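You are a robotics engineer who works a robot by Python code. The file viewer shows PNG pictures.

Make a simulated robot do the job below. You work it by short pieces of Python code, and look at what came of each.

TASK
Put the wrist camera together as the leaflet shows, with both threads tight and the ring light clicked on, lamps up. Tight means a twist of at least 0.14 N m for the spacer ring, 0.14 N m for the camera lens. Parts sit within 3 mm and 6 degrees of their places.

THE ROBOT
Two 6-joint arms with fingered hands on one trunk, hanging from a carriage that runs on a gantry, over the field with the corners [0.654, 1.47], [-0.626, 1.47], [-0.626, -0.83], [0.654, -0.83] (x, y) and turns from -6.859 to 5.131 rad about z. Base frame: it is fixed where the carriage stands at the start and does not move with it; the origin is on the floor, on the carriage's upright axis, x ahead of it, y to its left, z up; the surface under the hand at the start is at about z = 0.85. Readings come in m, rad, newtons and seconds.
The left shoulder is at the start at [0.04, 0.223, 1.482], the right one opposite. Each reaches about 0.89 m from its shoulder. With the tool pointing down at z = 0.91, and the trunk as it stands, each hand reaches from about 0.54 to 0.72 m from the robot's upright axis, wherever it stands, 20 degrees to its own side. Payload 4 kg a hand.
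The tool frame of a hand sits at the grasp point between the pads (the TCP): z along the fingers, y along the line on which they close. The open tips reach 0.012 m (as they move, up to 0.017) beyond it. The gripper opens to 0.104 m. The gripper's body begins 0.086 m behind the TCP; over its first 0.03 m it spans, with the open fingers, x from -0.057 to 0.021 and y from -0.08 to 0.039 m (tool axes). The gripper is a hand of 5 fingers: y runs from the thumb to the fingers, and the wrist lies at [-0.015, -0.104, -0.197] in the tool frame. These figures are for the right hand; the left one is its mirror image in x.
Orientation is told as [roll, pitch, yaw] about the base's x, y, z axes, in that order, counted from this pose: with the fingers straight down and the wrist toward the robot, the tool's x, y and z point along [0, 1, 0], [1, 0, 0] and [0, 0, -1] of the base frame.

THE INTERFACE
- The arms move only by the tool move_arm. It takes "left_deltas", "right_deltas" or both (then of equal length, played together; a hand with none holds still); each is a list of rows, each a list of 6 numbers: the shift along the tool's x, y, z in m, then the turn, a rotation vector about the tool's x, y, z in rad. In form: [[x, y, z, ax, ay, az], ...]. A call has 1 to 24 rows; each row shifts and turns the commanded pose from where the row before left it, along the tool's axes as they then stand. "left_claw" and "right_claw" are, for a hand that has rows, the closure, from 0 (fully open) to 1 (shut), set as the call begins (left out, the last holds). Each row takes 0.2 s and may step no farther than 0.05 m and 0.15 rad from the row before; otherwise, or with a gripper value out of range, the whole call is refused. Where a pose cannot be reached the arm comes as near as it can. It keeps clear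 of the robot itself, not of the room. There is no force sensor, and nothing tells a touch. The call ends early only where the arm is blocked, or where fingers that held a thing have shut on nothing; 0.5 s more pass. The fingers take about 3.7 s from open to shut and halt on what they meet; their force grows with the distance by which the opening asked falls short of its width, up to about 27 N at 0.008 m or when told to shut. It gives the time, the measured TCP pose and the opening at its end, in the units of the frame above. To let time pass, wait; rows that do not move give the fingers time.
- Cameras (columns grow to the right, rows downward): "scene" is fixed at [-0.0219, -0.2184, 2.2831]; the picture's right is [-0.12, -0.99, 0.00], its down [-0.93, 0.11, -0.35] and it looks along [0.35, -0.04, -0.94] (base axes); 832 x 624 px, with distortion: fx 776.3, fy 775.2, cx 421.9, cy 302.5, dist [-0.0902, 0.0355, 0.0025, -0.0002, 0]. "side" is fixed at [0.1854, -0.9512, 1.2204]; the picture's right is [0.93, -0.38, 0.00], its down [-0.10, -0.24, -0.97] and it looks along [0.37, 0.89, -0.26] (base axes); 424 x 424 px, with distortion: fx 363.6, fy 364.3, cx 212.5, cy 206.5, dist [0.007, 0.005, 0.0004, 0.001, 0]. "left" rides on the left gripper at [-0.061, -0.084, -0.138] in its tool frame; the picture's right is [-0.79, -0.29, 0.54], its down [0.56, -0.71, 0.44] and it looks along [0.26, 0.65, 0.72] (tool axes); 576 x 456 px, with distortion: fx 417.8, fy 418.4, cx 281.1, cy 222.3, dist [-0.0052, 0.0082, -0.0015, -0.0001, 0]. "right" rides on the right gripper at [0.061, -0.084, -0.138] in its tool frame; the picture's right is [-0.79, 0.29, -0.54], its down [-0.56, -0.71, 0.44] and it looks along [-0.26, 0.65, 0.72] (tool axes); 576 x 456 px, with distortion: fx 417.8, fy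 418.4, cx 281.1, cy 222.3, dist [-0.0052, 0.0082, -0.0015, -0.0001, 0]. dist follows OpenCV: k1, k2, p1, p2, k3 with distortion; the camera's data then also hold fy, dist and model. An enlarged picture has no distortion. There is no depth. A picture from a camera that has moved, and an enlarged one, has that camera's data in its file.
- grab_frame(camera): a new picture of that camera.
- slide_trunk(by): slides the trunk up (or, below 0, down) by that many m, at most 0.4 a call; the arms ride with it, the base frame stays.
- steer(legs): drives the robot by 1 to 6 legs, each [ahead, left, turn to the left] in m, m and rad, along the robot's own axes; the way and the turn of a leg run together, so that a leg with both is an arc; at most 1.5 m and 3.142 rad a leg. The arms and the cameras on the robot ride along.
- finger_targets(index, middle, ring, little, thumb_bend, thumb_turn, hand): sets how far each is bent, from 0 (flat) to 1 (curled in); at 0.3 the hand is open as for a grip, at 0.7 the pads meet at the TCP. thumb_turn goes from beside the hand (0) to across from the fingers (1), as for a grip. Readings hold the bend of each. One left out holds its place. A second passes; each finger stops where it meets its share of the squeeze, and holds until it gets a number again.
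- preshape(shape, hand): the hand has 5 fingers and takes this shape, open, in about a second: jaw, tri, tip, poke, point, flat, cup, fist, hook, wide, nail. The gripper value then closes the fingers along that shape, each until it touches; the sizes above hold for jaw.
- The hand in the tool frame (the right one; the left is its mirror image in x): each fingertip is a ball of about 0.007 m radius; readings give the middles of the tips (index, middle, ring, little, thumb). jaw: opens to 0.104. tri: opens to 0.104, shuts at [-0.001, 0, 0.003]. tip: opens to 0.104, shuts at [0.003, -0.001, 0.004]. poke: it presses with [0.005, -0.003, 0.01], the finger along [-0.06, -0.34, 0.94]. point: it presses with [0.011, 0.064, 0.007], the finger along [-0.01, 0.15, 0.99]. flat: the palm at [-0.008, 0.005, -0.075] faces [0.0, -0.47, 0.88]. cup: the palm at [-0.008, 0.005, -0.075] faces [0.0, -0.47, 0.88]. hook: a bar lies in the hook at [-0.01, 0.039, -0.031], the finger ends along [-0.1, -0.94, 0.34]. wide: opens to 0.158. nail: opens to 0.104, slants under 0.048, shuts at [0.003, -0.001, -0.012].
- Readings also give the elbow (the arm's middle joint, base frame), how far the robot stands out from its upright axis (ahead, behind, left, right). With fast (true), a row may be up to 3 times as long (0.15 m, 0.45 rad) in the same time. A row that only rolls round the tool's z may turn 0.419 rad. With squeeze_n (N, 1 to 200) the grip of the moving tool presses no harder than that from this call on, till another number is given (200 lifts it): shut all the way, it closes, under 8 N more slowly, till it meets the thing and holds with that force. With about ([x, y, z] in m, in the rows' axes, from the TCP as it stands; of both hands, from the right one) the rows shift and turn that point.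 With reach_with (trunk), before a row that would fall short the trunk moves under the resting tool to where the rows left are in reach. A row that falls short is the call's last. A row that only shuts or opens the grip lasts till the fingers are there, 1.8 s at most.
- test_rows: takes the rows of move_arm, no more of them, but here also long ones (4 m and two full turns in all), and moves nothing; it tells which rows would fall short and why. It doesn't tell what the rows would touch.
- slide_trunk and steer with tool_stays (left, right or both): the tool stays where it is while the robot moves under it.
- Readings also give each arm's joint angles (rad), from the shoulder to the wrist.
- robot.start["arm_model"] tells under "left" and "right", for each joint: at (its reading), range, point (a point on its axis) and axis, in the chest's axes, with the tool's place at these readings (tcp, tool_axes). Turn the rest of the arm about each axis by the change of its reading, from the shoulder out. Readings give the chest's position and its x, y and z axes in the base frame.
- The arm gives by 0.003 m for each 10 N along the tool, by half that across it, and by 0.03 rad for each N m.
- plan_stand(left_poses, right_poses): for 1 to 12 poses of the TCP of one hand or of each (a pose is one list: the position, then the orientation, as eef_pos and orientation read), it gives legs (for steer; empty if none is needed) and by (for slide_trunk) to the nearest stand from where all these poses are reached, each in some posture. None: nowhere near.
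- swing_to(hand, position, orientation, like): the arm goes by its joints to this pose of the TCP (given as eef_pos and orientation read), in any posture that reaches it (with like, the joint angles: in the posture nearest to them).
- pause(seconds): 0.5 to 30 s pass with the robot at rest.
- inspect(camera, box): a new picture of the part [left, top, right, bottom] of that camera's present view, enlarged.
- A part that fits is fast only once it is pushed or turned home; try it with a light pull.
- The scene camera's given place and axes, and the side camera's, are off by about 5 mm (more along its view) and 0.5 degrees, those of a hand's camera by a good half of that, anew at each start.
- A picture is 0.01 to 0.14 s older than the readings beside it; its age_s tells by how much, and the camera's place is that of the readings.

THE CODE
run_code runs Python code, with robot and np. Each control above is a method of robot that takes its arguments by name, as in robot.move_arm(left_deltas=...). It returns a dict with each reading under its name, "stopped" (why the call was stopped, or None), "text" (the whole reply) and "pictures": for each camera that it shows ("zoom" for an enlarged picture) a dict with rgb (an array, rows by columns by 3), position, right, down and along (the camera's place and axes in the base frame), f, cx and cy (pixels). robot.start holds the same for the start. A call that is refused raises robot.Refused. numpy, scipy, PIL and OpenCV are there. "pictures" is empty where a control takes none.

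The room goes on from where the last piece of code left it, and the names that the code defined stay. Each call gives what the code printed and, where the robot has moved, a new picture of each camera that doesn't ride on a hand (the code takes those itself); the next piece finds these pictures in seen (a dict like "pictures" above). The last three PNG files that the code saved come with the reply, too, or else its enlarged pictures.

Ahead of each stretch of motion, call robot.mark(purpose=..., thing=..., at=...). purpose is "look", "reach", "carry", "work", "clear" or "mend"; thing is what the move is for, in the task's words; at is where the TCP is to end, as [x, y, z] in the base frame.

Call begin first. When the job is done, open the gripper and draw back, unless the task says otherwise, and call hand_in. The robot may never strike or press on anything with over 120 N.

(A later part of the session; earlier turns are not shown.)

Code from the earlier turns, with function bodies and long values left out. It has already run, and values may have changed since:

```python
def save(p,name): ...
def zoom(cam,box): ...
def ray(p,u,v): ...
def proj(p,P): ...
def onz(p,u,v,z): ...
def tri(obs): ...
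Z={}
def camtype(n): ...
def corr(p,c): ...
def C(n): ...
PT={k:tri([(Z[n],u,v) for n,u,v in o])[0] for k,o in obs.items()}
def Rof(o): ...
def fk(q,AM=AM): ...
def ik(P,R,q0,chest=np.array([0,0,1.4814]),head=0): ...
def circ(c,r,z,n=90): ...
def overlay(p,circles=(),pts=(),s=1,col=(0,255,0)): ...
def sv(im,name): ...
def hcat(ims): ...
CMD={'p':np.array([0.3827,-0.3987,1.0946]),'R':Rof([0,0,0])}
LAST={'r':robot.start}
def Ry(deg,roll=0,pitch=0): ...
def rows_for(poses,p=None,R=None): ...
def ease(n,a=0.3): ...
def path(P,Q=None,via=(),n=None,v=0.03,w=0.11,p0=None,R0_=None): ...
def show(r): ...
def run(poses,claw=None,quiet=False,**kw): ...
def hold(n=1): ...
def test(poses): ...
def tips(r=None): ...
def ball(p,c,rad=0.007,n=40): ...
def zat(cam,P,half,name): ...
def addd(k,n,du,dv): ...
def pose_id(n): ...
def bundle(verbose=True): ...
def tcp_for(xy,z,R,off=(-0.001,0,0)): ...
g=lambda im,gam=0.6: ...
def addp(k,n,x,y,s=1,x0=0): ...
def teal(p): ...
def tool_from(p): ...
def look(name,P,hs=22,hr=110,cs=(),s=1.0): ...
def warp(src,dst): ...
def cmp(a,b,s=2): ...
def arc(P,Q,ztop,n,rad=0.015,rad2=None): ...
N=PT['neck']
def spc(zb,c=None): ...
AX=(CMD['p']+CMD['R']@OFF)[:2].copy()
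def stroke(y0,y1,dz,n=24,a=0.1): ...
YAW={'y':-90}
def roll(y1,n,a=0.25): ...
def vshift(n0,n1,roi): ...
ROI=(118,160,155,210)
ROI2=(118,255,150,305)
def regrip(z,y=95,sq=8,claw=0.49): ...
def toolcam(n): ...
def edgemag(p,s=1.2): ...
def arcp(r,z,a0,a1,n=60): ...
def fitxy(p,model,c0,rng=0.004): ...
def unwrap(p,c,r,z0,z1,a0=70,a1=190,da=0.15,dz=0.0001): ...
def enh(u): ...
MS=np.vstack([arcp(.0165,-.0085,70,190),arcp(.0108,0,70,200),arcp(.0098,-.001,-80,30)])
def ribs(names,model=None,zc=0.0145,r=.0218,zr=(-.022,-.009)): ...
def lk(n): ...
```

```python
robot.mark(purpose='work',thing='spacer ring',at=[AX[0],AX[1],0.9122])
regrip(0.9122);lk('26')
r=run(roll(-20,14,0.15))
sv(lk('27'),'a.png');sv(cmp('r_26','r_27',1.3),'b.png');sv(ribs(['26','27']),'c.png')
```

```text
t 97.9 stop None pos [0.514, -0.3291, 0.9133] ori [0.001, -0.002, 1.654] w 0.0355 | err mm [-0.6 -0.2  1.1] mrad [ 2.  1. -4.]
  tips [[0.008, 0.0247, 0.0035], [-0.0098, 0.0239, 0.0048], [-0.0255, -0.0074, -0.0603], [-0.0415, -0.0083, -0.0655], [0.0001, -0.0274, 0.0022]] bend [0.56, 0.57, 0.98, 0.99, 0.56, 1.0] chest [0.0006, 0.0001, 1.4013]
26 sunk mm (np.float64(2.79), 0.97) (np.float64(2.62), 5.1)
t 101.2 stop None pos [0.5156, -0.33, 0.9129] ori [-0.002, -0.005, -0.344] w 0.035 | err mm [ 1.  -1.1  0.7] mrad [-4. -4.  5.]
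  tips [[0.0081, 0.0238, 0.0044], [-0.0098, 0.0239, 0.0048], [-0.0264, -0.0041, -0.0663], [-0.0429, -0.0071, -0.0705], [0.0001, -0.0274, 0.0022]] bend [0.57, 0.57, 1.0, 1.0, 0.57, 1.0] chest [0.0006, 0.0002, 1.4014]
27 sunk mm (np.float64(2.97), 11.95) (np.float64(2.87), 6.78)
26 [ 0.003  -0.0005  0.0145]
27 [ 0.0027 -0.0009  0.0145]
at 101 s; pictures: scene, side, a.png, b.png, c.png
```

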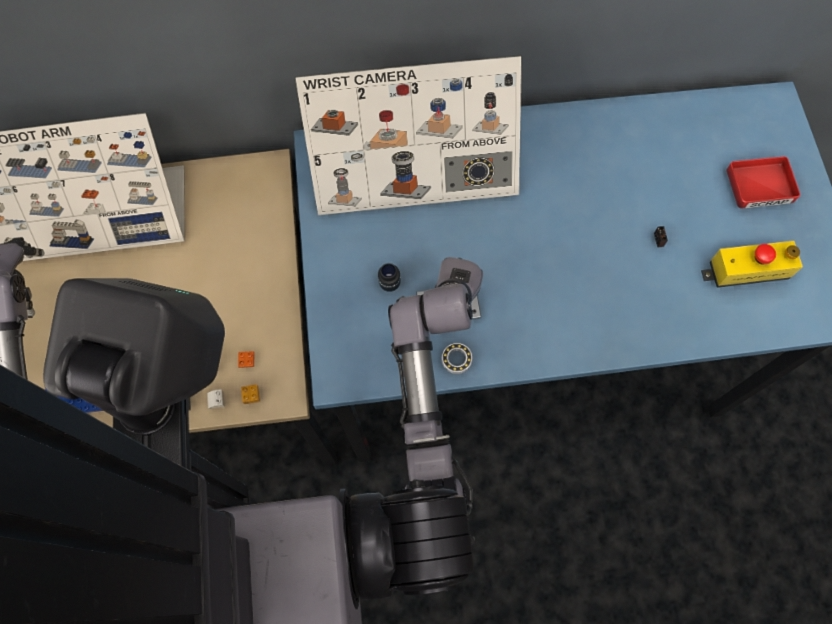

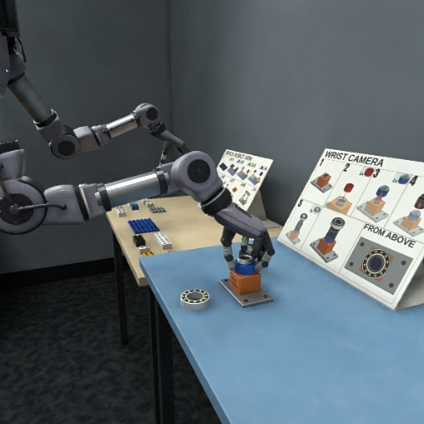

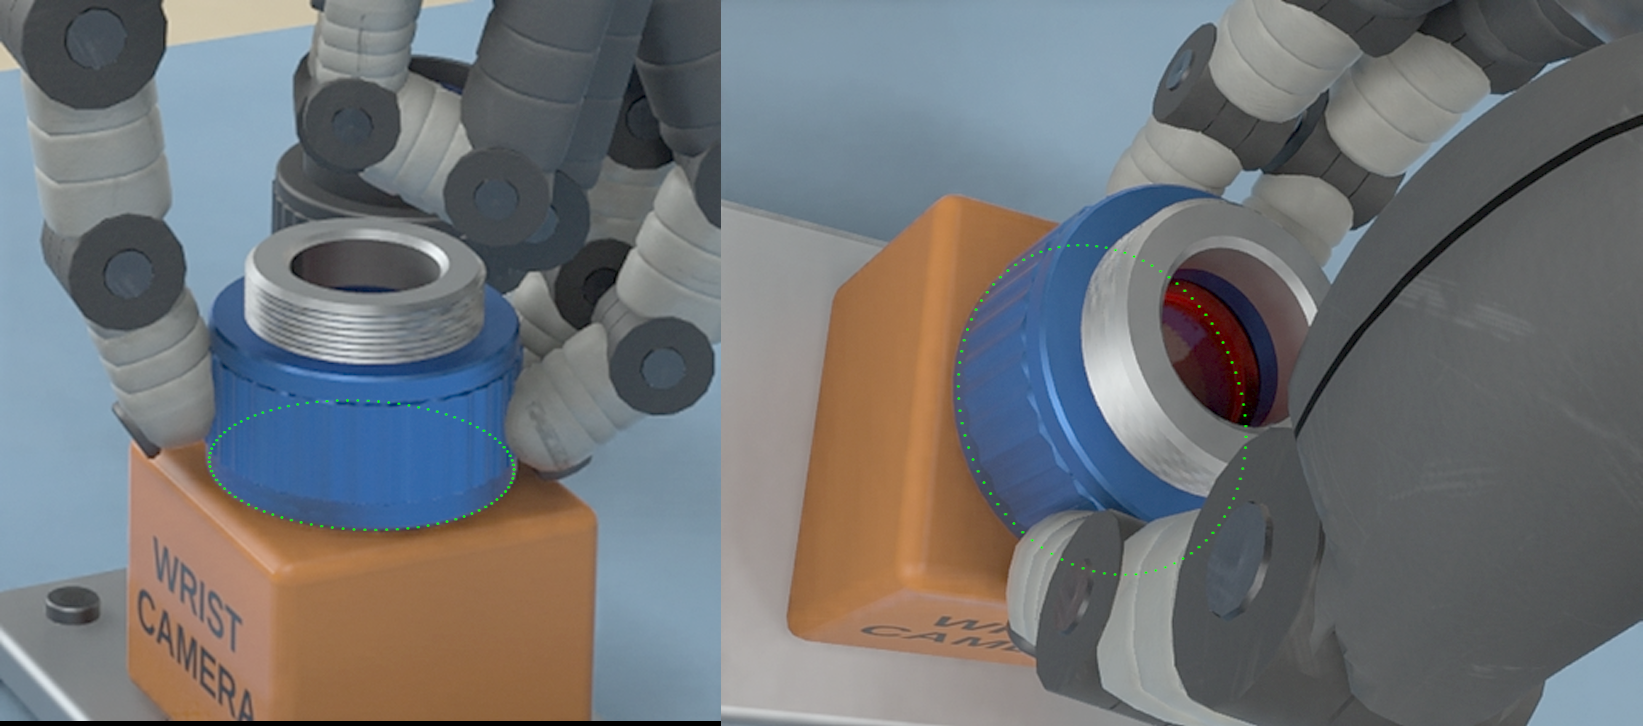

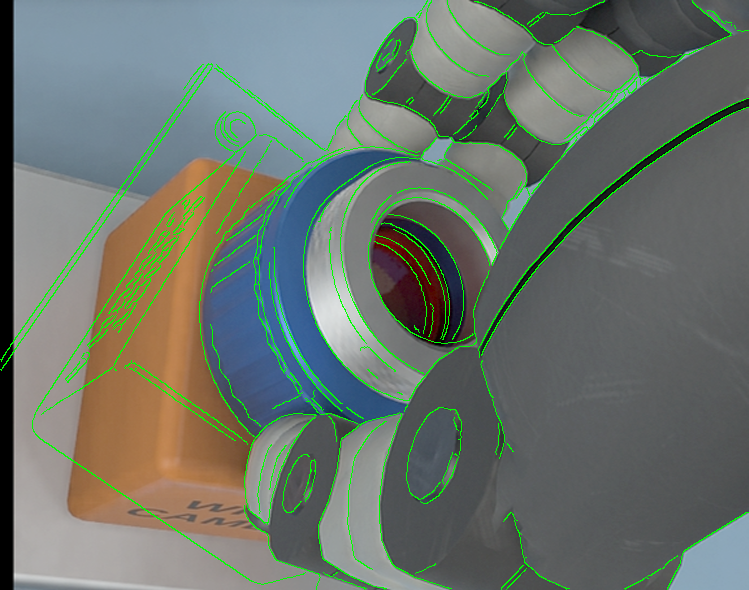

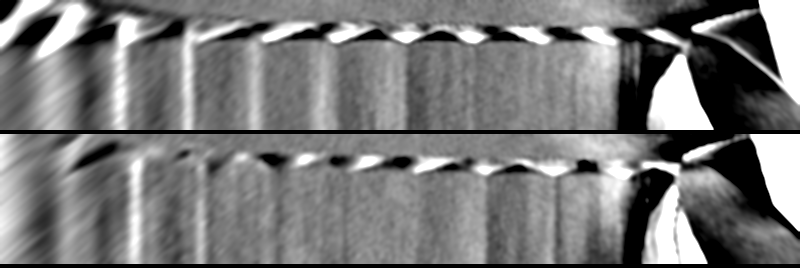

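```python
def sideribs(names,z0,z1,r=.0218):
    ims=[]
    for n in names:
        ims.append(enh(unwrap(C(n),np.array([N[0],N[1],0]),r,z0,z1,a0=182,a1=302)));ims.append(np.zeros((4,800,3),np.uint8))
    return np.concatenate(ims)
zat('side',[N[0],N[1],0.913],16,'sd_27z');print(LAST['r']['right_joint angles'])
robot.mark(purpose='work',thing='spacer ring',at=[AX[0],AX[1],0.9122])
r=run(hold(1)+roll(-34,6,0.2),claw=1.0,squeeze_n=13);print(r['right_joint angles'],r['chest axes'])
zat('side',[N[0],N[1],0.913],16,'sd_28z')
sv(lk('28'),'a.png');sv(cmp('r_27','r_28',1.5),'b.png');sv(np.concatenate([ribs(['27','28']),sideribs(['sd_27z','sd_28z'],0.899,0.919)]),'c.png')
```

```text
[0.101, 0.068, 0.0, 1.672, -0.161, -1.164, 0.375]
t 102.8 stop None pos [0.5149, -0.331, 0.9131] ori [-0.002, 0.003, -0.583] w 0.0345 | err mm [ 0.3 -2.1  0.9] mrad [ 0.  4. 10.]
  tips [[0.0081, 0.0238, 0.0044], [-0.0098, 0.0234, 0.0043], [-0.0264, -0.0041, -0.0663], [-0.0429, -0.0071, -0.0705], [-0.0012, -0.0263, 0.0029]] bend [0.57, 0.58, 1.0, 1.0, 0.57, 1.0] chest [-0.0015, -0.0006, 1.4032]
[0.129, 0.009, 0.0, 1.618, -0.356, -1.211, 0.618] [[1.0, -0.0002, -0.0004], [0.0002, 1.0, -0.0005], [0.0004, 0.0005, 1.0]]
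28 sunk mm (np.float64(6.15), 11.26) (np.float64(2.87), 5.95)
27 [ 0.0027 -0.0009  0.0145]
28 [0.0027 0.0004 0.0145]
at 103 s; pictures: scene, side, a.png, b.png, c.png
```

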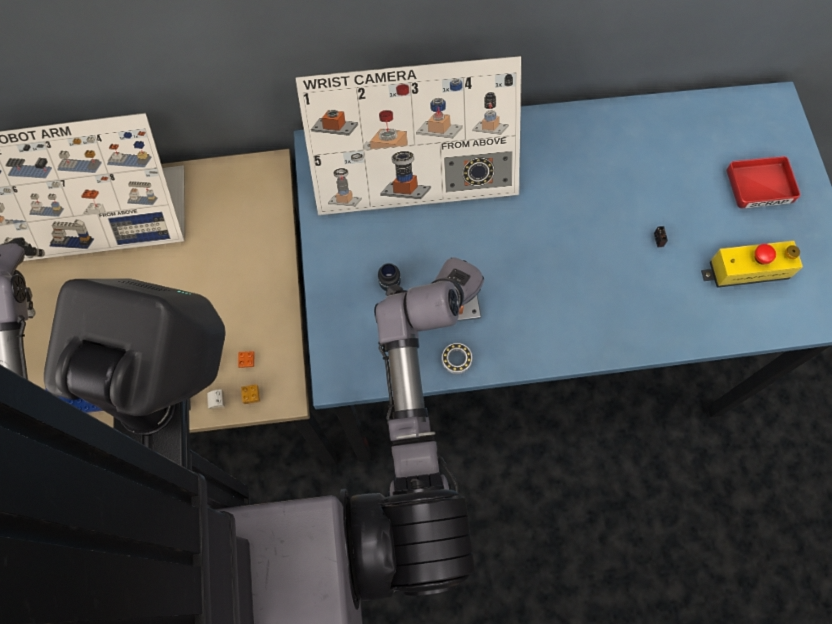

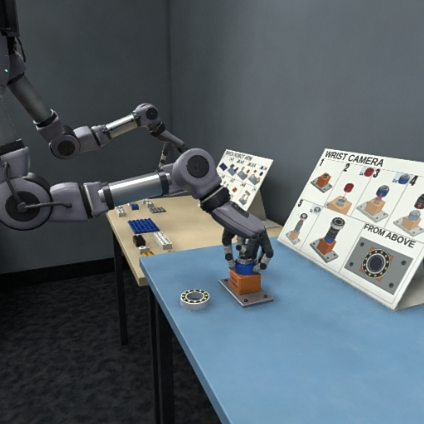

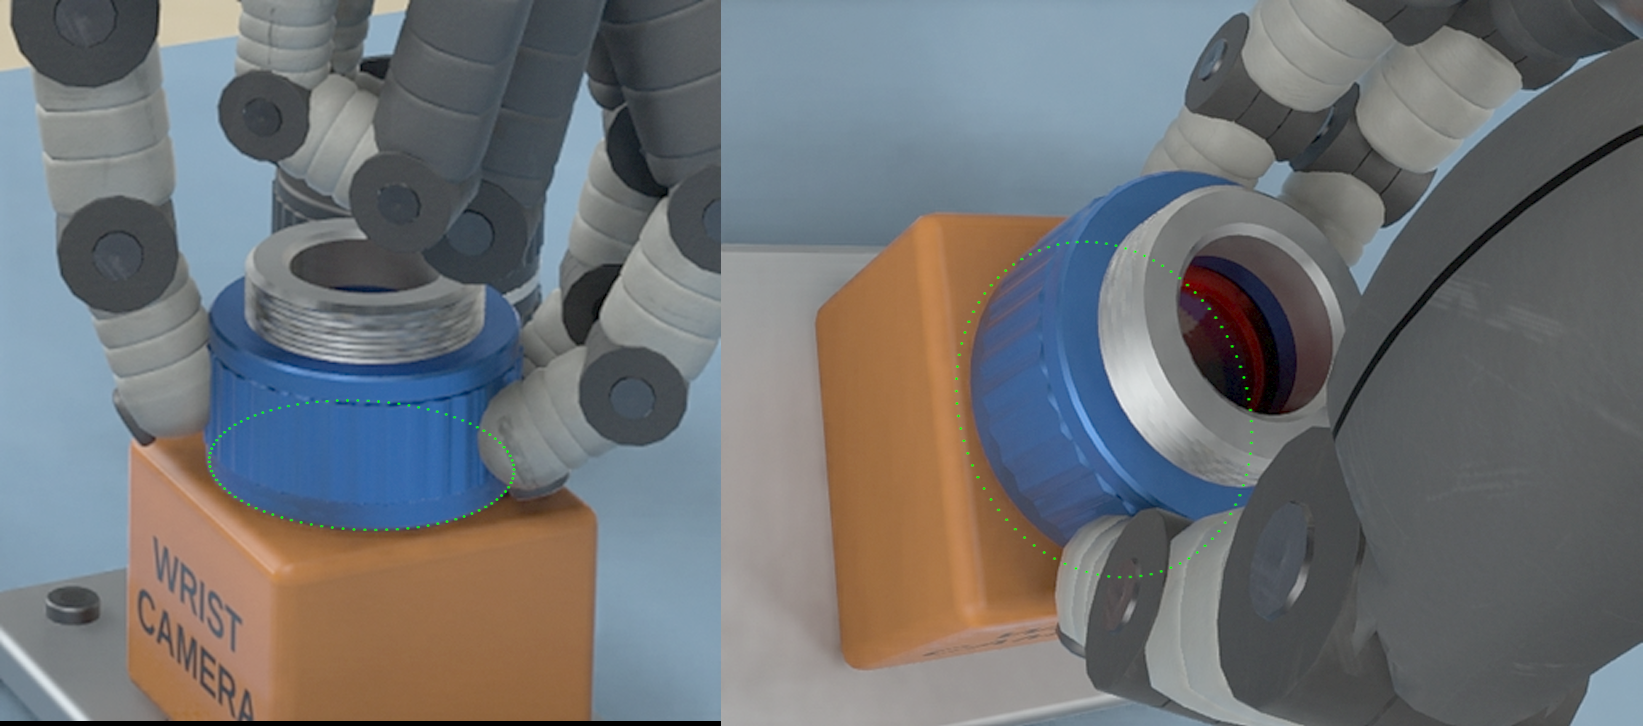

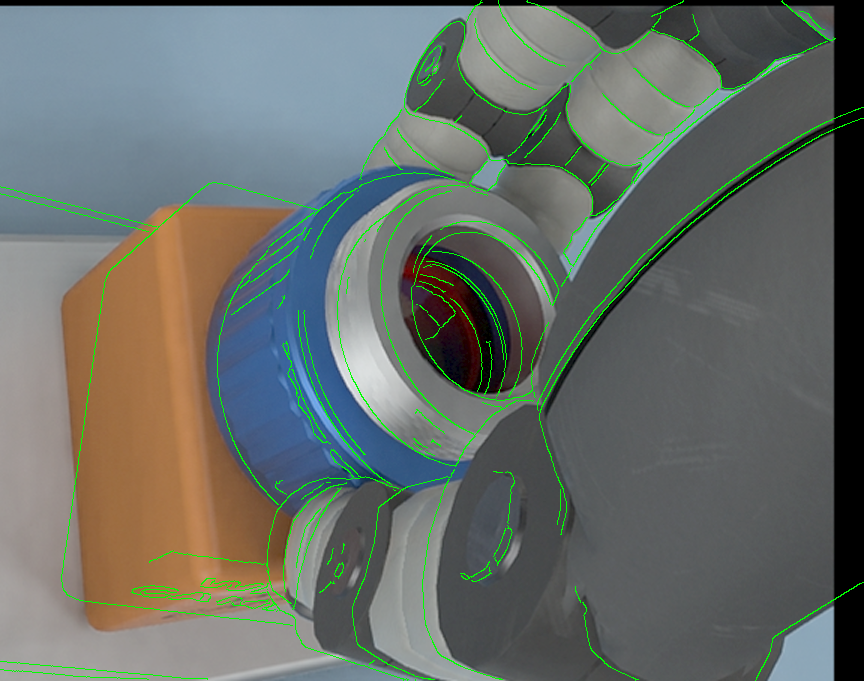

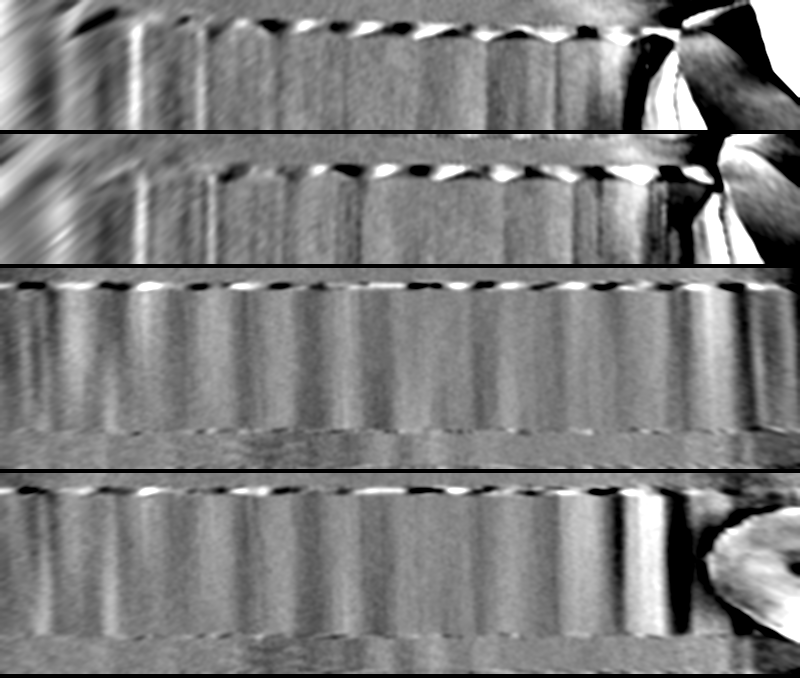

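```python
Z['r_28w']=robot.grab_frame(camera='right')['pictures']['right']
robot.mark(purpose='clear',thing='spacer ring',at=[AX[0],AX[1],0.96])
r=run(hold(1),claw=0.40);print(r['right_joint angles'],r['chest axes'])
Z['r_29w']=robot.grab_frame(camera='right')['pictures']['right']
zat('side',[N[0],N[1],0.913],16,'sd_29z')
sv(cmp('r_28w','r_29w',2),'a.png');sv(sideribs(['sd_28z','sd_29z'],0.899,0.919),'b.png')
L=PT['lens'];print(L)
```

```text
t 104.3 stop None pos [0.5159, -0.3287, 0.9145] ori [-0.001, 0.0, -0.594] w 0.0617 | err mm [1.3 0.2 2.3] mrad [-1.  1. -1.]
  tips [[0.0095, 0.0372, 0.0038], [-0.0096, 0.0375, 0.0043], [-0.026, -0.0078, -0.0559], [-0.0415, -0.0101, -0.0625], [-0.0006, -0.0388, 0.0032]] bend [0.46, 0.46, 0.95, 0.96, 0.46, 0.99] chest [-0.0011, -0.0001, 1.4032]
[0.133, 0.003, 0.0, 1.614, -0.365, -1.213, 0.628] [[1.0, 0.0, 0.0], [0.0, 1.0, 0.0], [0.0, 0.0, 1.0]]
[ 0.58082593 -0.22010763  0.90542301]
at 104 s; pictures: scene, side, a.png, b.png
```

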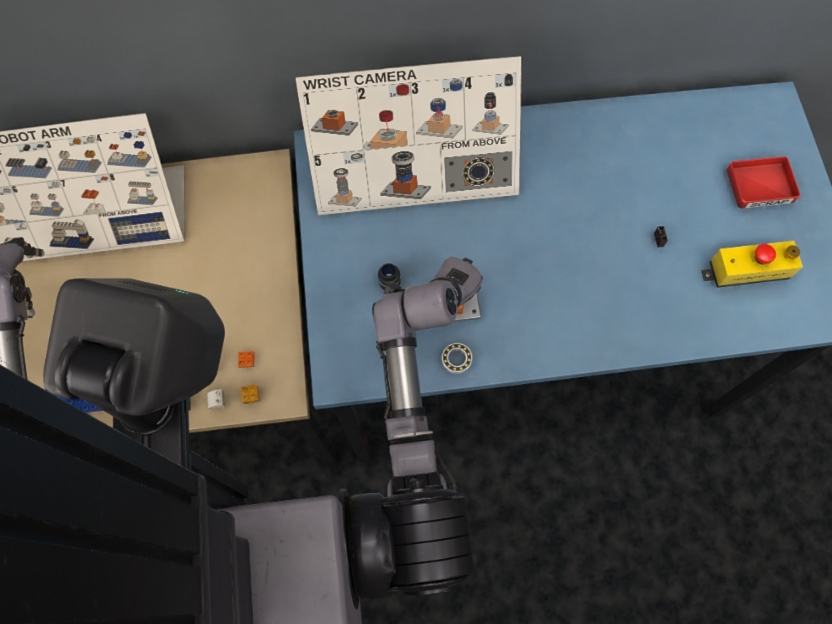

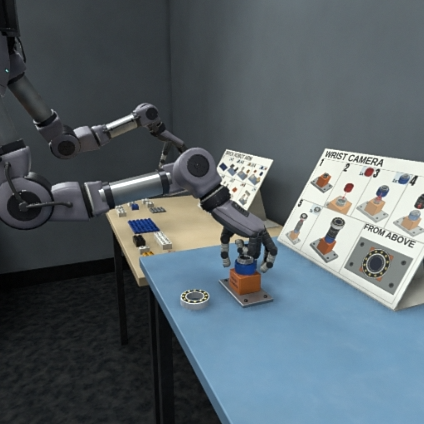

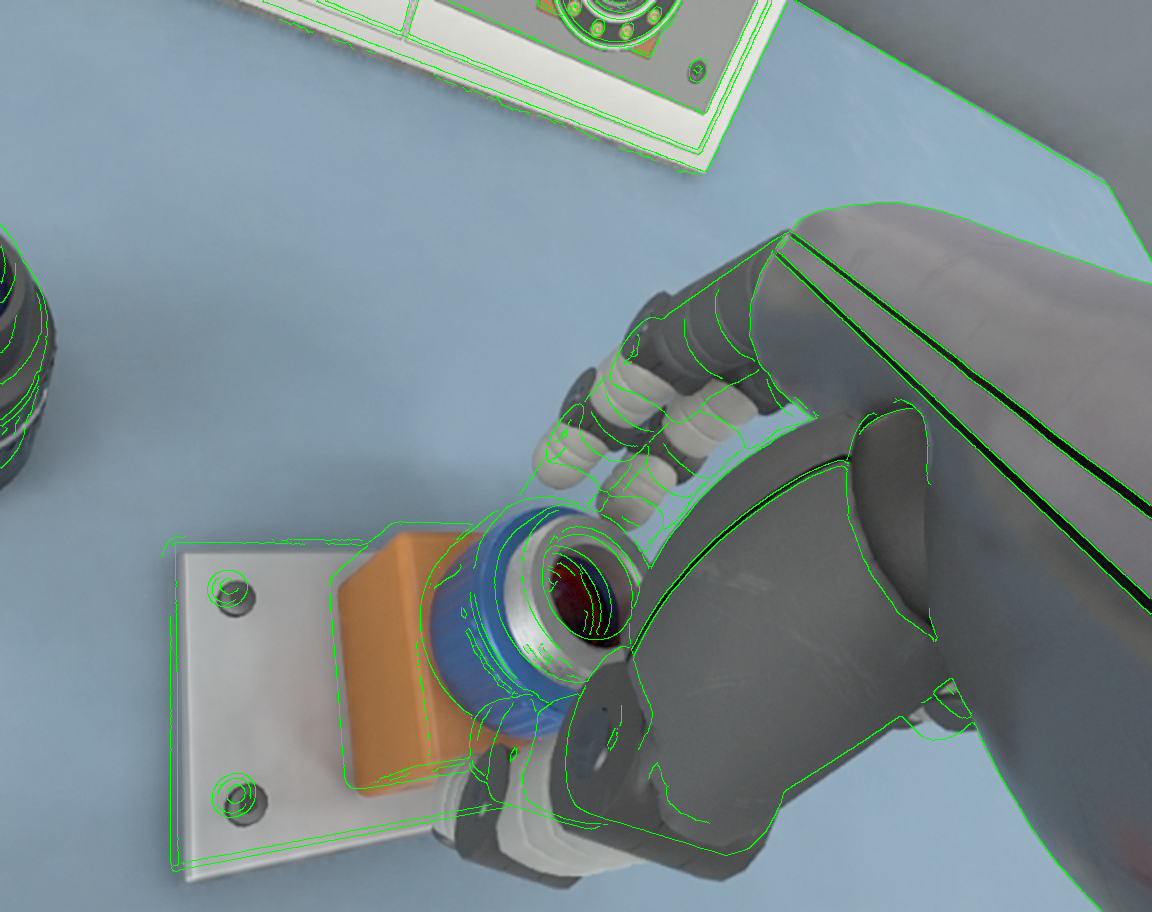

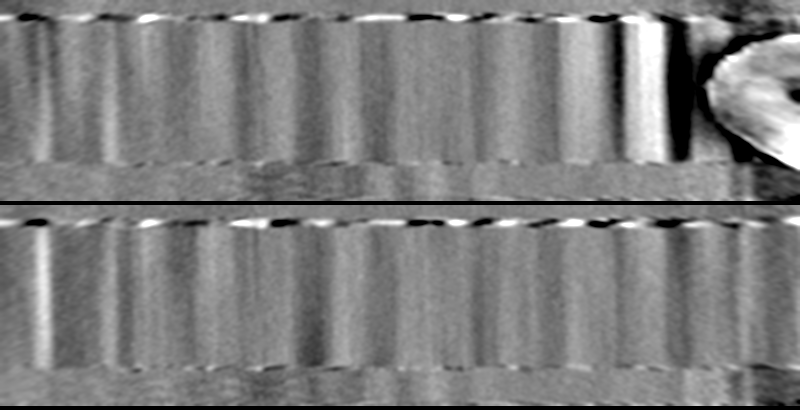

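```python
P=tcp_for(L[:2]+[-0.0007,0.0003],0.8842,Ry(30),off=(-0.0008,-0.0004,0))
robot.mark(purpose='reach',thing='camera lens',at=P.tolist())
ps=arc(P,Ry(30),0.965,20,rad=0.018)
ps=[(p,Ry(-34+64*s)) for (p,_),s in zip(ps,np.concatenate([[0,0],ease(15,0.25),[1,1,1]]))];test(ps)
r=run(ps);YAW['y']=30
def lnc(zb,c):return [(c,.0212,zb),(c,.021,zb+.0415),(c,.0155,zb+.0548)]
tp=tips()
a=zat('side',[L[0],L[1],0.89],28,'sd_30');b=zat('right',[L[0],L[1],0.885],135,'r_30')
sv(g(hcat([overlay(a,lnc(.8506,L)+[ball(a,t) for t in tp[[0,1,4]]],s=2),overlay(b,lnc(.8506,L),s=1.8)])),'a.png')
```

```text
every row is in reach
right fingertips at the last pose, as now bent (base frame): [[0.608, -0.192, 0.881], [0.618, -0.209, 0.881], [0.586, -0.246, 0.941], [0.592, -0.26, 0.947], [0.546, -0.239, 0.882]]
t 108.7 stop None pos [0.58, -0.2191, 0.8835] ori [-0.001, -0.001, 0.523] w 0.0621 | err mm [-0.1 -0.2 -0.7] mrad [-0. -1. -1.]
  tips [[0.0095, 0.0372, 0.0038], [-0.0096, 0.0375, 0.0043], [-0.0259, -0.0069, -0.0552], [-0.0415, -0.0101, -0.0625], [-0.0006, -0.0388, 0.0032]] bend [0.46, 0.46, 0.95, 0.96, 0.46, 0.99] chest [-0.0011, -0.0001, 1.4032]
at 109 s; pictures: scene, side, a.png
```

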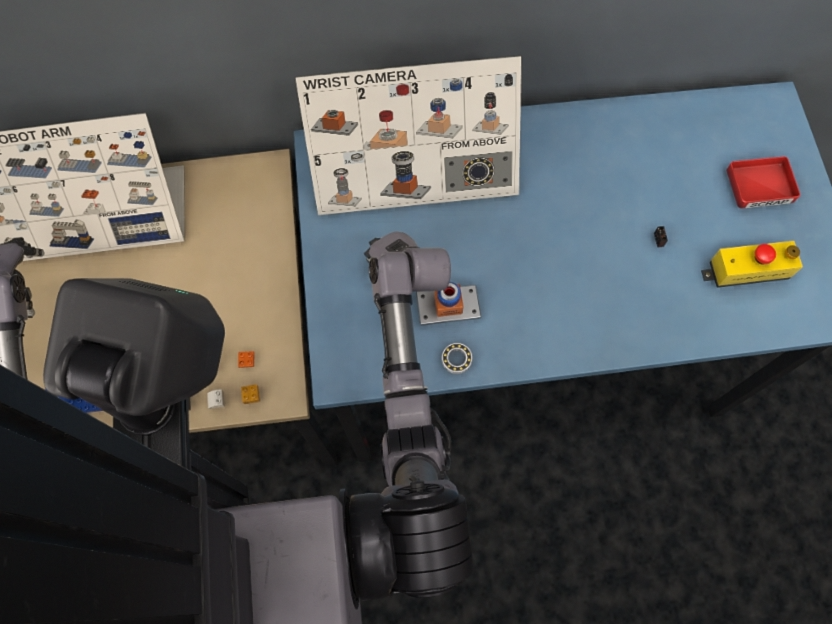

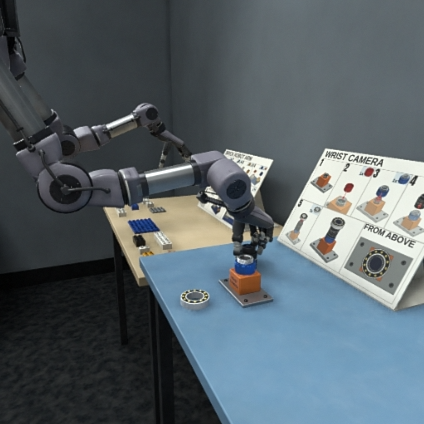

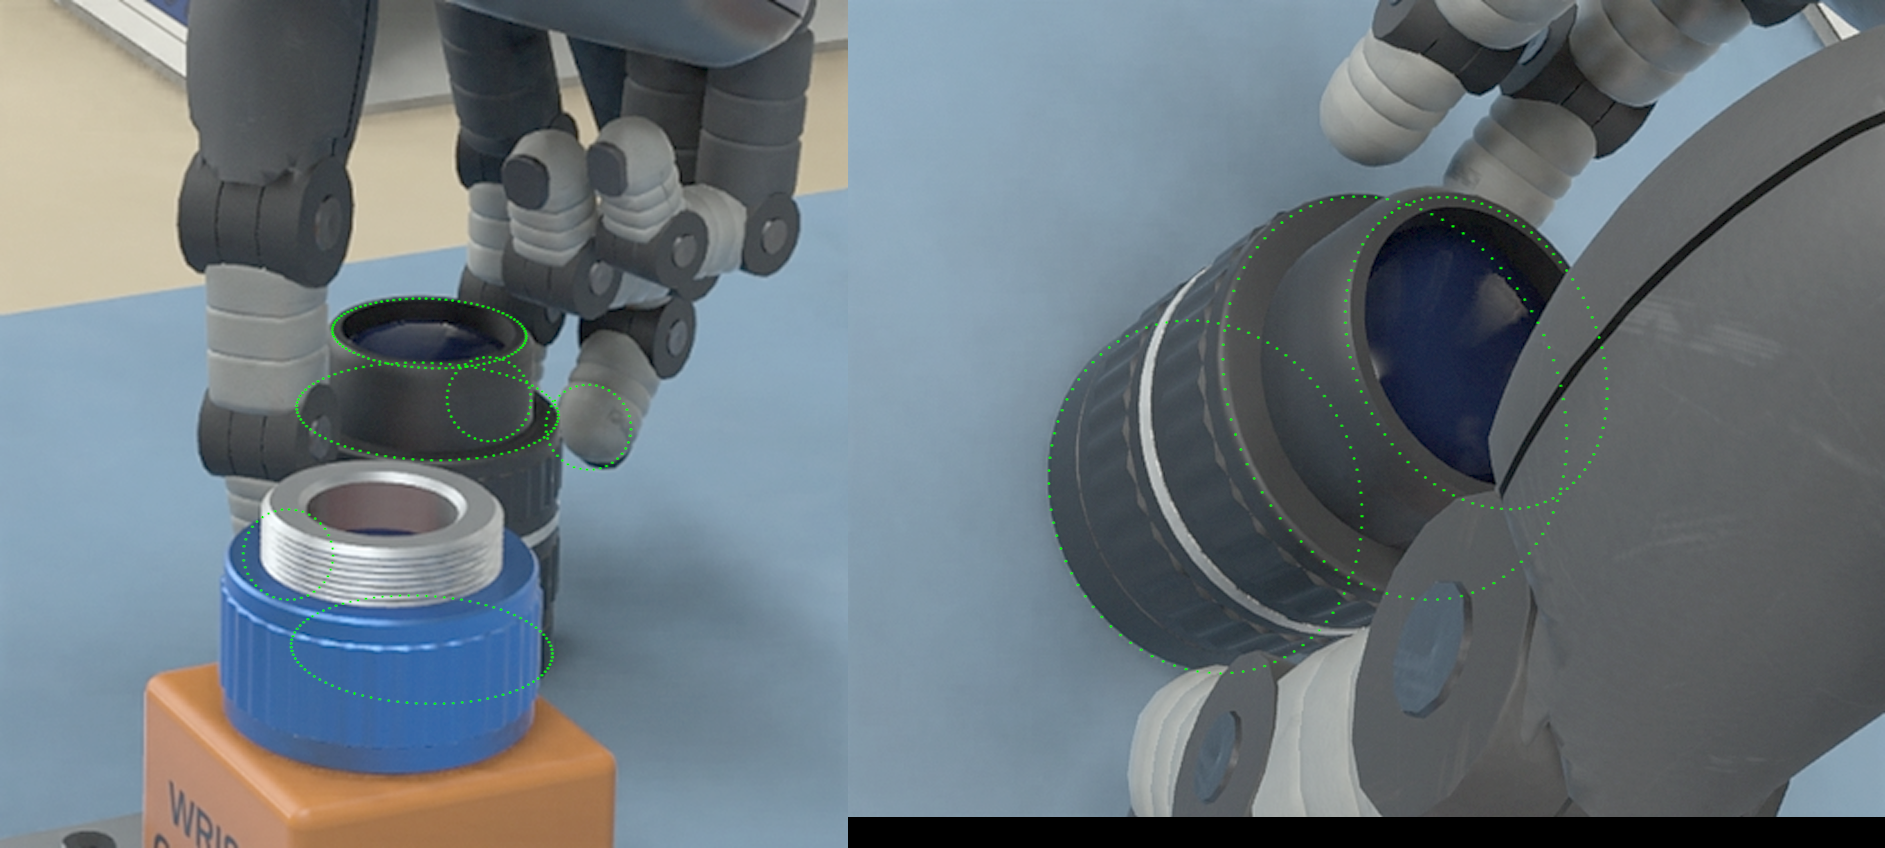

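```python
r=run(hold(1),claw=1.0,squeeze_n=6)
look('31',[L[0],L[1],0.885],hs=26,hr=135)
if 0.032<r['right_grip_width']<0.042:
    robot.mark(purpose='carry',thing='camera lens',at=[AX[0],AX[1],0.956])
    r=run(path(CMD['p']+[0,0,0.008],n=4))
    sv(look('32',[L[0],L[1],0.893],hs=26,hr=135,cs=lnc(.8586,L)),'a.png');sv(cmp('r_31','r_32',1.6),'b.png')
```

```text
t 110.6 stop None pos [0.5799, -0.2189, 0.8834] ori [0.0, -0.001, 0.523] w 0.0369 | err mm [-0.2  0.  -0.8] mrad [ 0. -1. -1.]
  tips [[0.0079, 0.0241, 0.004], [-0.0104, 0.0231, 0.0044], [-0.0257, -0.0077, -0.06], [-0.0423, -0.0099, -0.0657], [0.0, -0.0281, 0.0033]] bend [0.57, 0.57, 0.98, 0.99, 0.56, 1.0] chest [-0.0011, -0.0001, 1.4032]
t 111.9 stop None pos [0.5793, -0.2194, 0.8941] ori [0.0, 0.001, 0.522] w 0.0365 | err mm [-0.8 -0.5  1.9] mrad [-0.  1. -2.]
  tips [[0.0079, 0.0241, 0.004], [-0.0104, 0.0231, 0.0044], [-0.0268, -0.0047, -0.0654], [-0.043, -0.0082, -0.0703], [0.0, -0.0281, 0.0033]] bend [0.57, 0.57, 1.0, 1.0, 0.56, 1.0] chest [-0.0011, -0.0001, 1.4032]
at 112 s; pictures: scene, side, a.png, b.png
```

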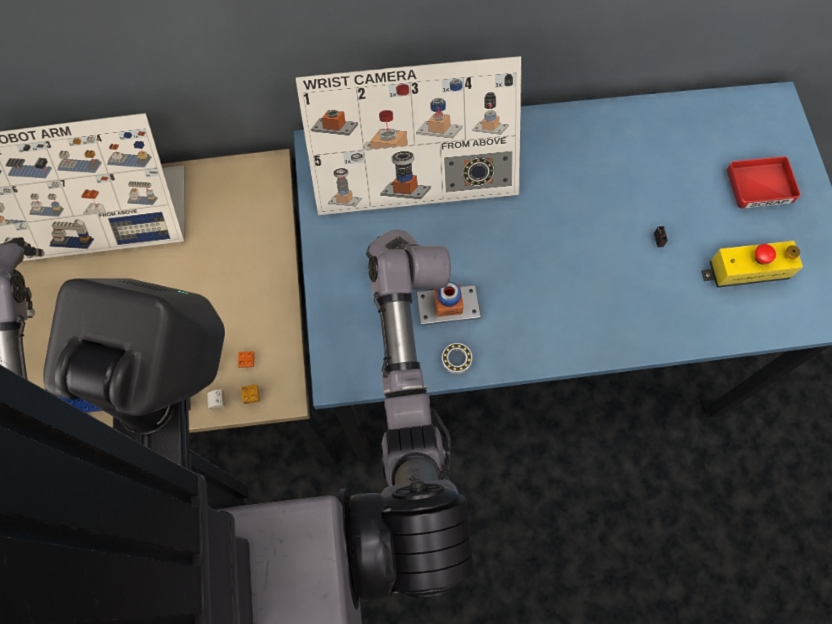

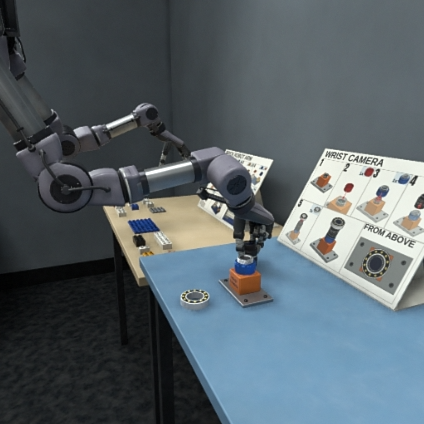

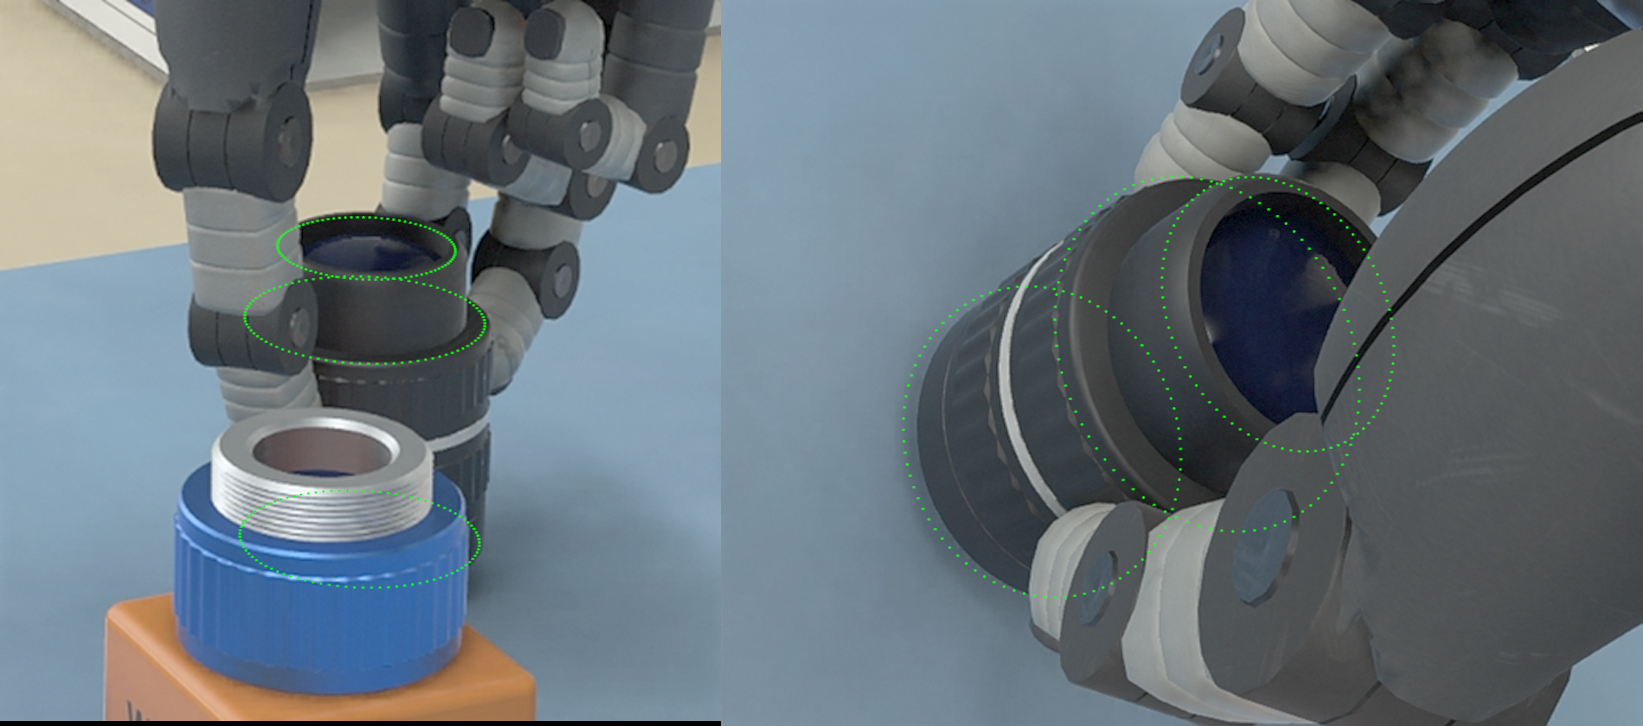

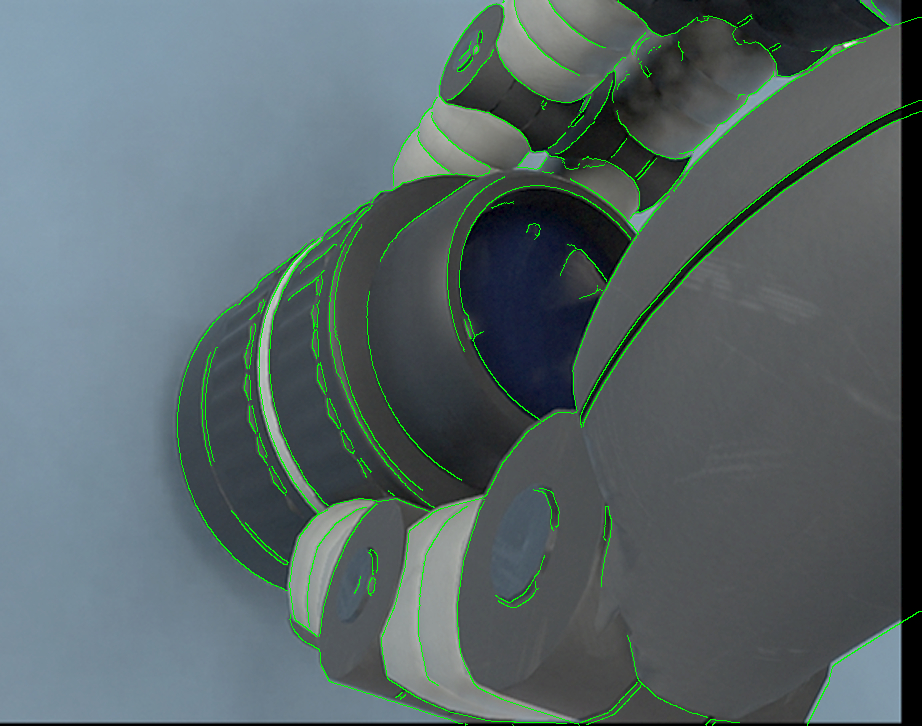

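```python
OFF=np.array([-0.0012,-0.0004,0])
P=tcp_for(AX,0.967,Ry(90),off=OFF)
ps=arc(P,Ry(90),0.983,20,rad=0.018)
ps=[(p,Ry(30+60*s)) for (p,_),s in zip(ps,np.concatenate([[0,0],ease(17,0.25),[1]]))];test(ps)
r=run(ps);YAW['y']=90
cs=[(N,.0155,0.9274),(N,.021,0.9189)]+lnc(0.9335,N)
sv(look('33',[N[0],N[1],0.95],hs=26,hr=150,cs=cs,s=1.15),'a.png');sv(cmp('r_31','r_33',1.3),'b.png')
c=zat('scene',[N[0],N[1],0.95],50,'sc_33');sv(g(overlay(c,cs,s=1.4)),'c.png')
```

```text
every row is in reach
right fingertips at the last pose, as now bent (base frame): [[0.505, -0.305, 0.964], [0.523, -0.305, 0.964], [0.54, -0.334, 1.033], [0.556, -0.337, 1.038], [0.513, -0.357, 0.965]]
t 116.5 stop None pos [0.5123, -0.3274, 0.9679] ori [0.0, 0.0, 1.568] w 0.0371 | err mm [-1.1  1.1  0.9] mrad [ 0.  0. -3.]
  tips [[0.0079, 0.0241, 0.004], [-0.0104, 0.0231, 0.0044], [-0.0271, -0.0037, -0.0658], [-0.043, -0.007, -0.0717], [0.0, -0.0281, 0.0033]] bend [0.57, 0.57, 1.0, 1.0, 0.56, 1.0] chest [-0.0011, -0.0001, 1.4032]
at 117 s; pictures: scene, side, a.png, b.png, c.png
```

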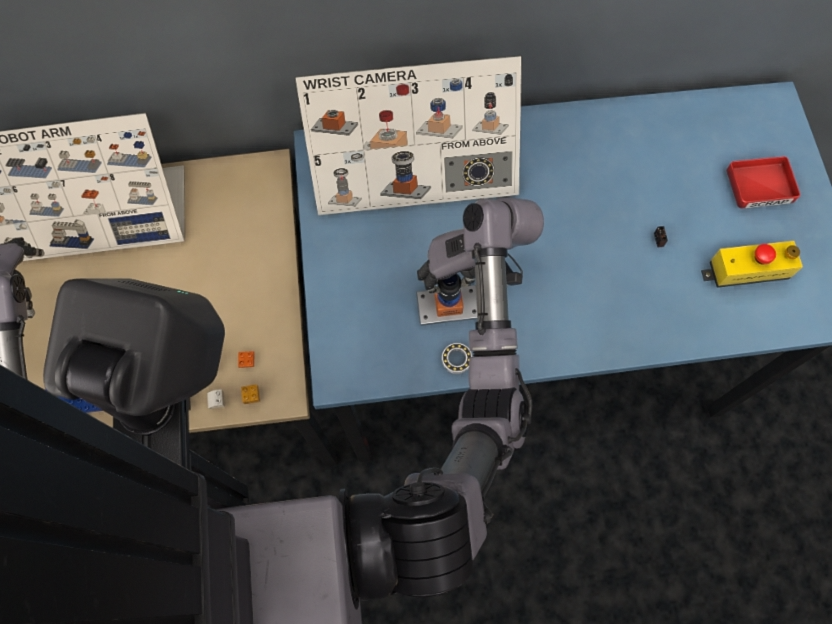

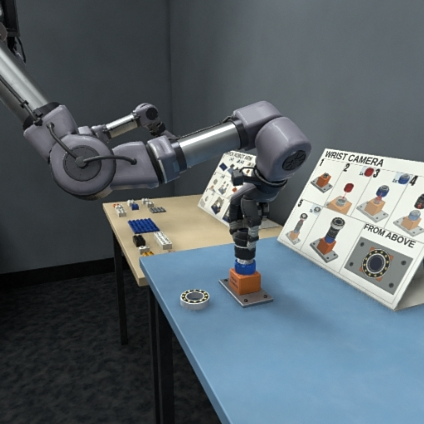

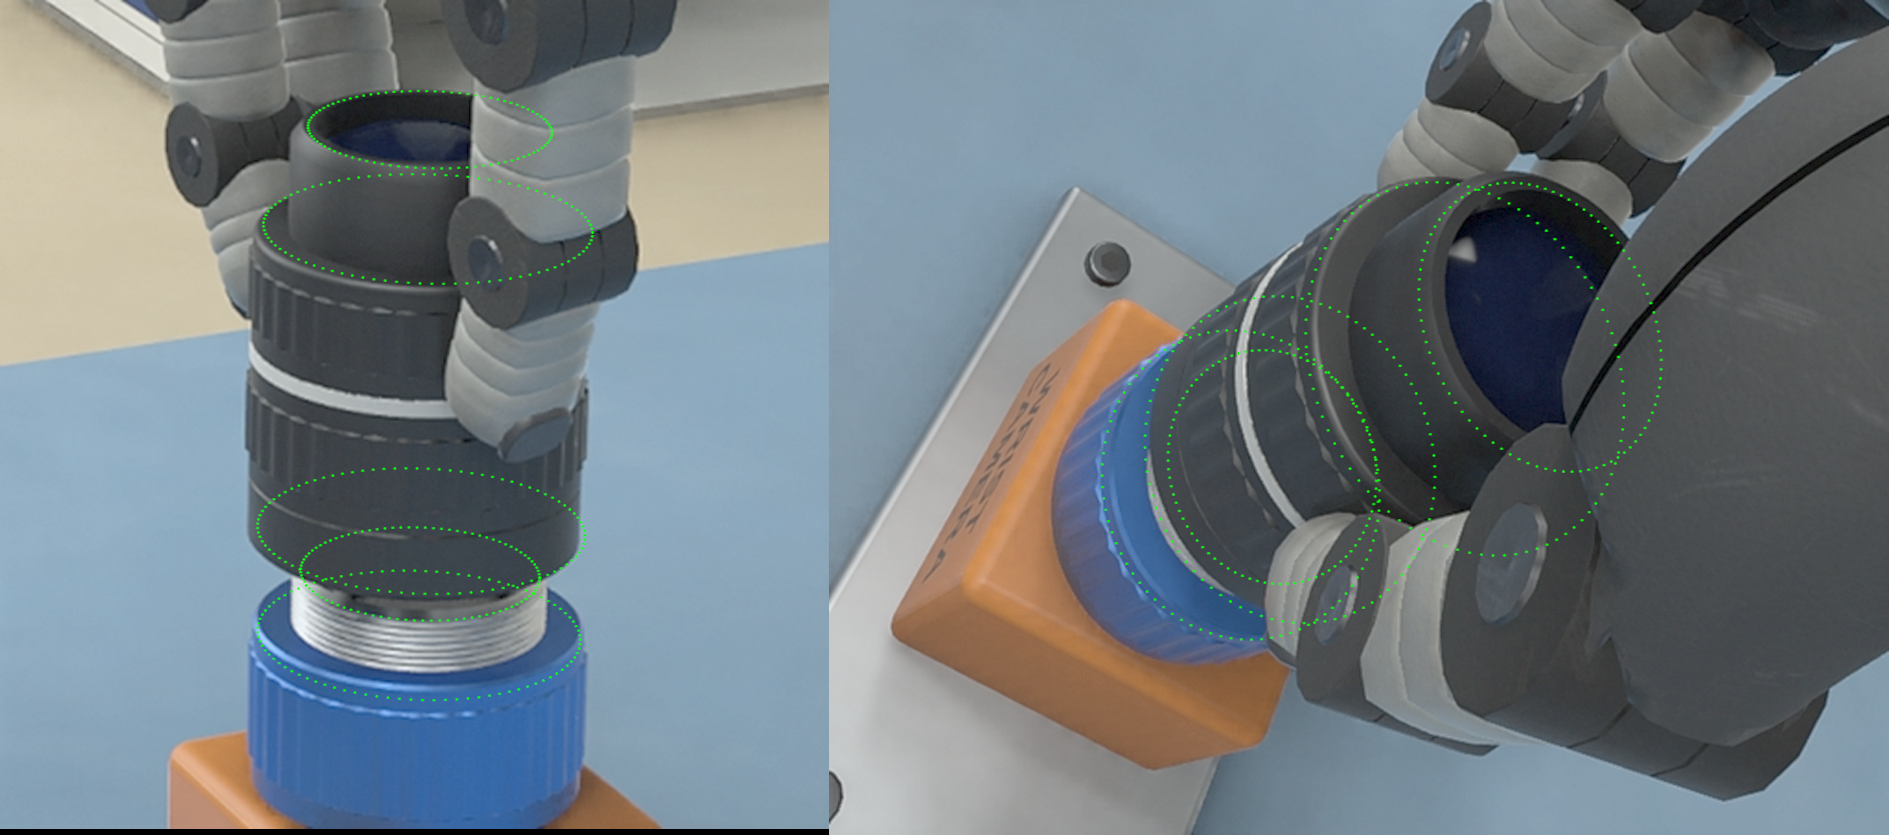

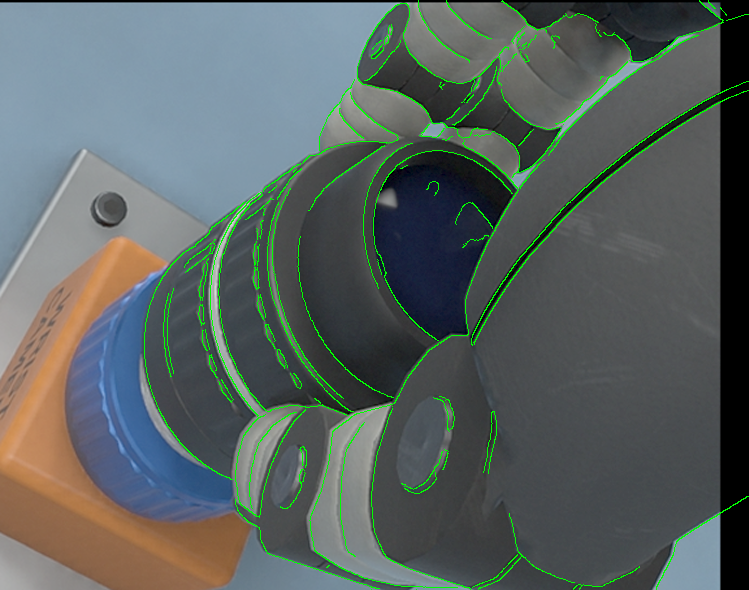

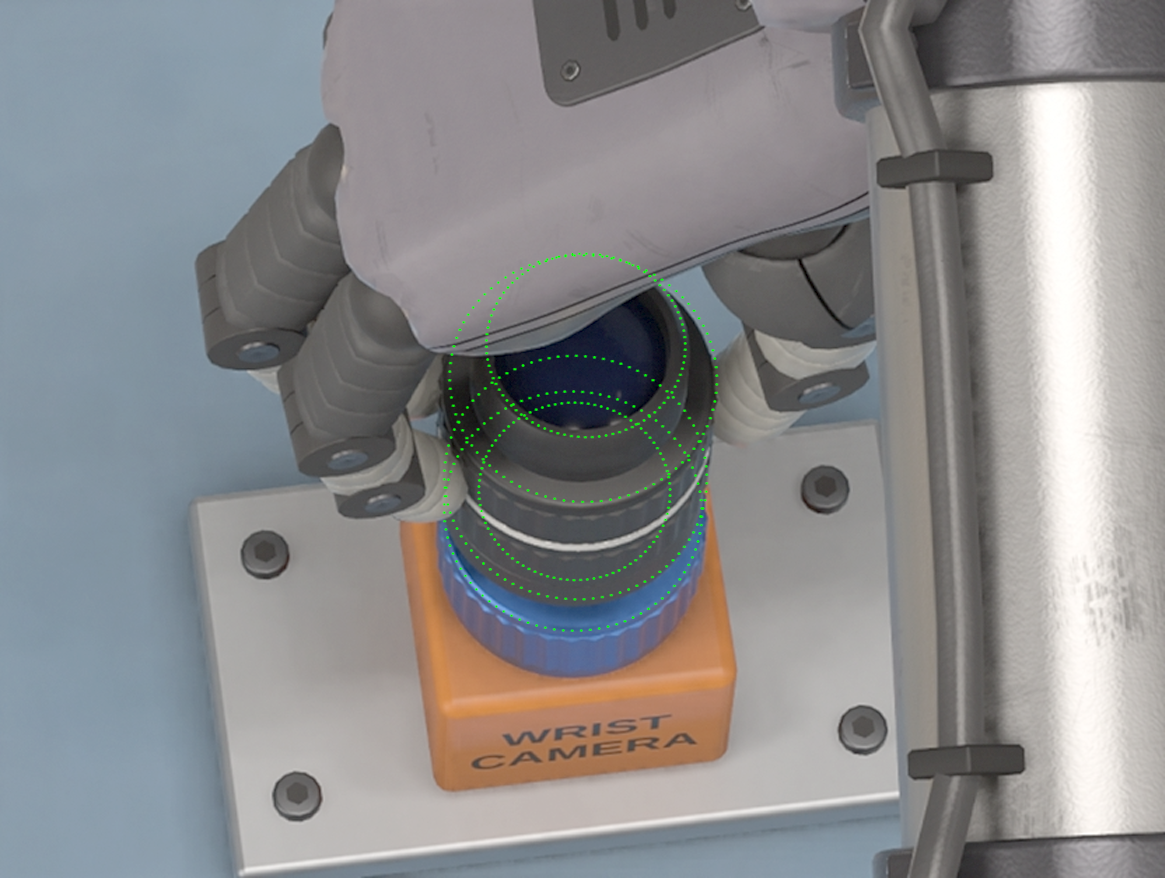

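```python
P=CMD['p']+[0.0005,-0.0003,0];P[2]=0.9546
robot.mark(purpose='carry',thing='camera lens',at=P.tolist())
r=run(path(P,n=7,via=[[P[0],P[1],0.965],[P[0],P[1],0.962]]));print(r['chest axes'])
cs=[(N,.021,0.9189)]+lnc(0.9219,N)
sv(look('34',[N[0],N[1],0.945],hs=26,hr=150,cs=cs,s=1.15),'a.png');sv(cmp('r_33','r_34',1.3),'b.png')
```

```text
t 118.0 stop None pos [0.513, -0.3284, 0.9578] ori [0.0, 0.0, 1.568] w 0.0367 | err mm [-0.9  0.4  3.2] mrad [ 0.  0. -3.]
  tips [[0.0079, 0.0241, 0.004], [-0.0104, 0.0231, 0.0044], [-0.0271, -0.0037, -0.0658], [-0.043, -0.007, -0.0717], [0.0, -0.0281, 0.0033]] bend [0.57, 0.57, 1.0, 1.0, 0.56, 1.0] chest [-0.001, -0.0002, 1.4034]
[[1.0, 0.0, 0.0001], [0.0, 1.0, -0.0001], [-0.0001, 0.0001, 1.0]]
at 118 s; pictures: scene, side, a.png, b.png
```

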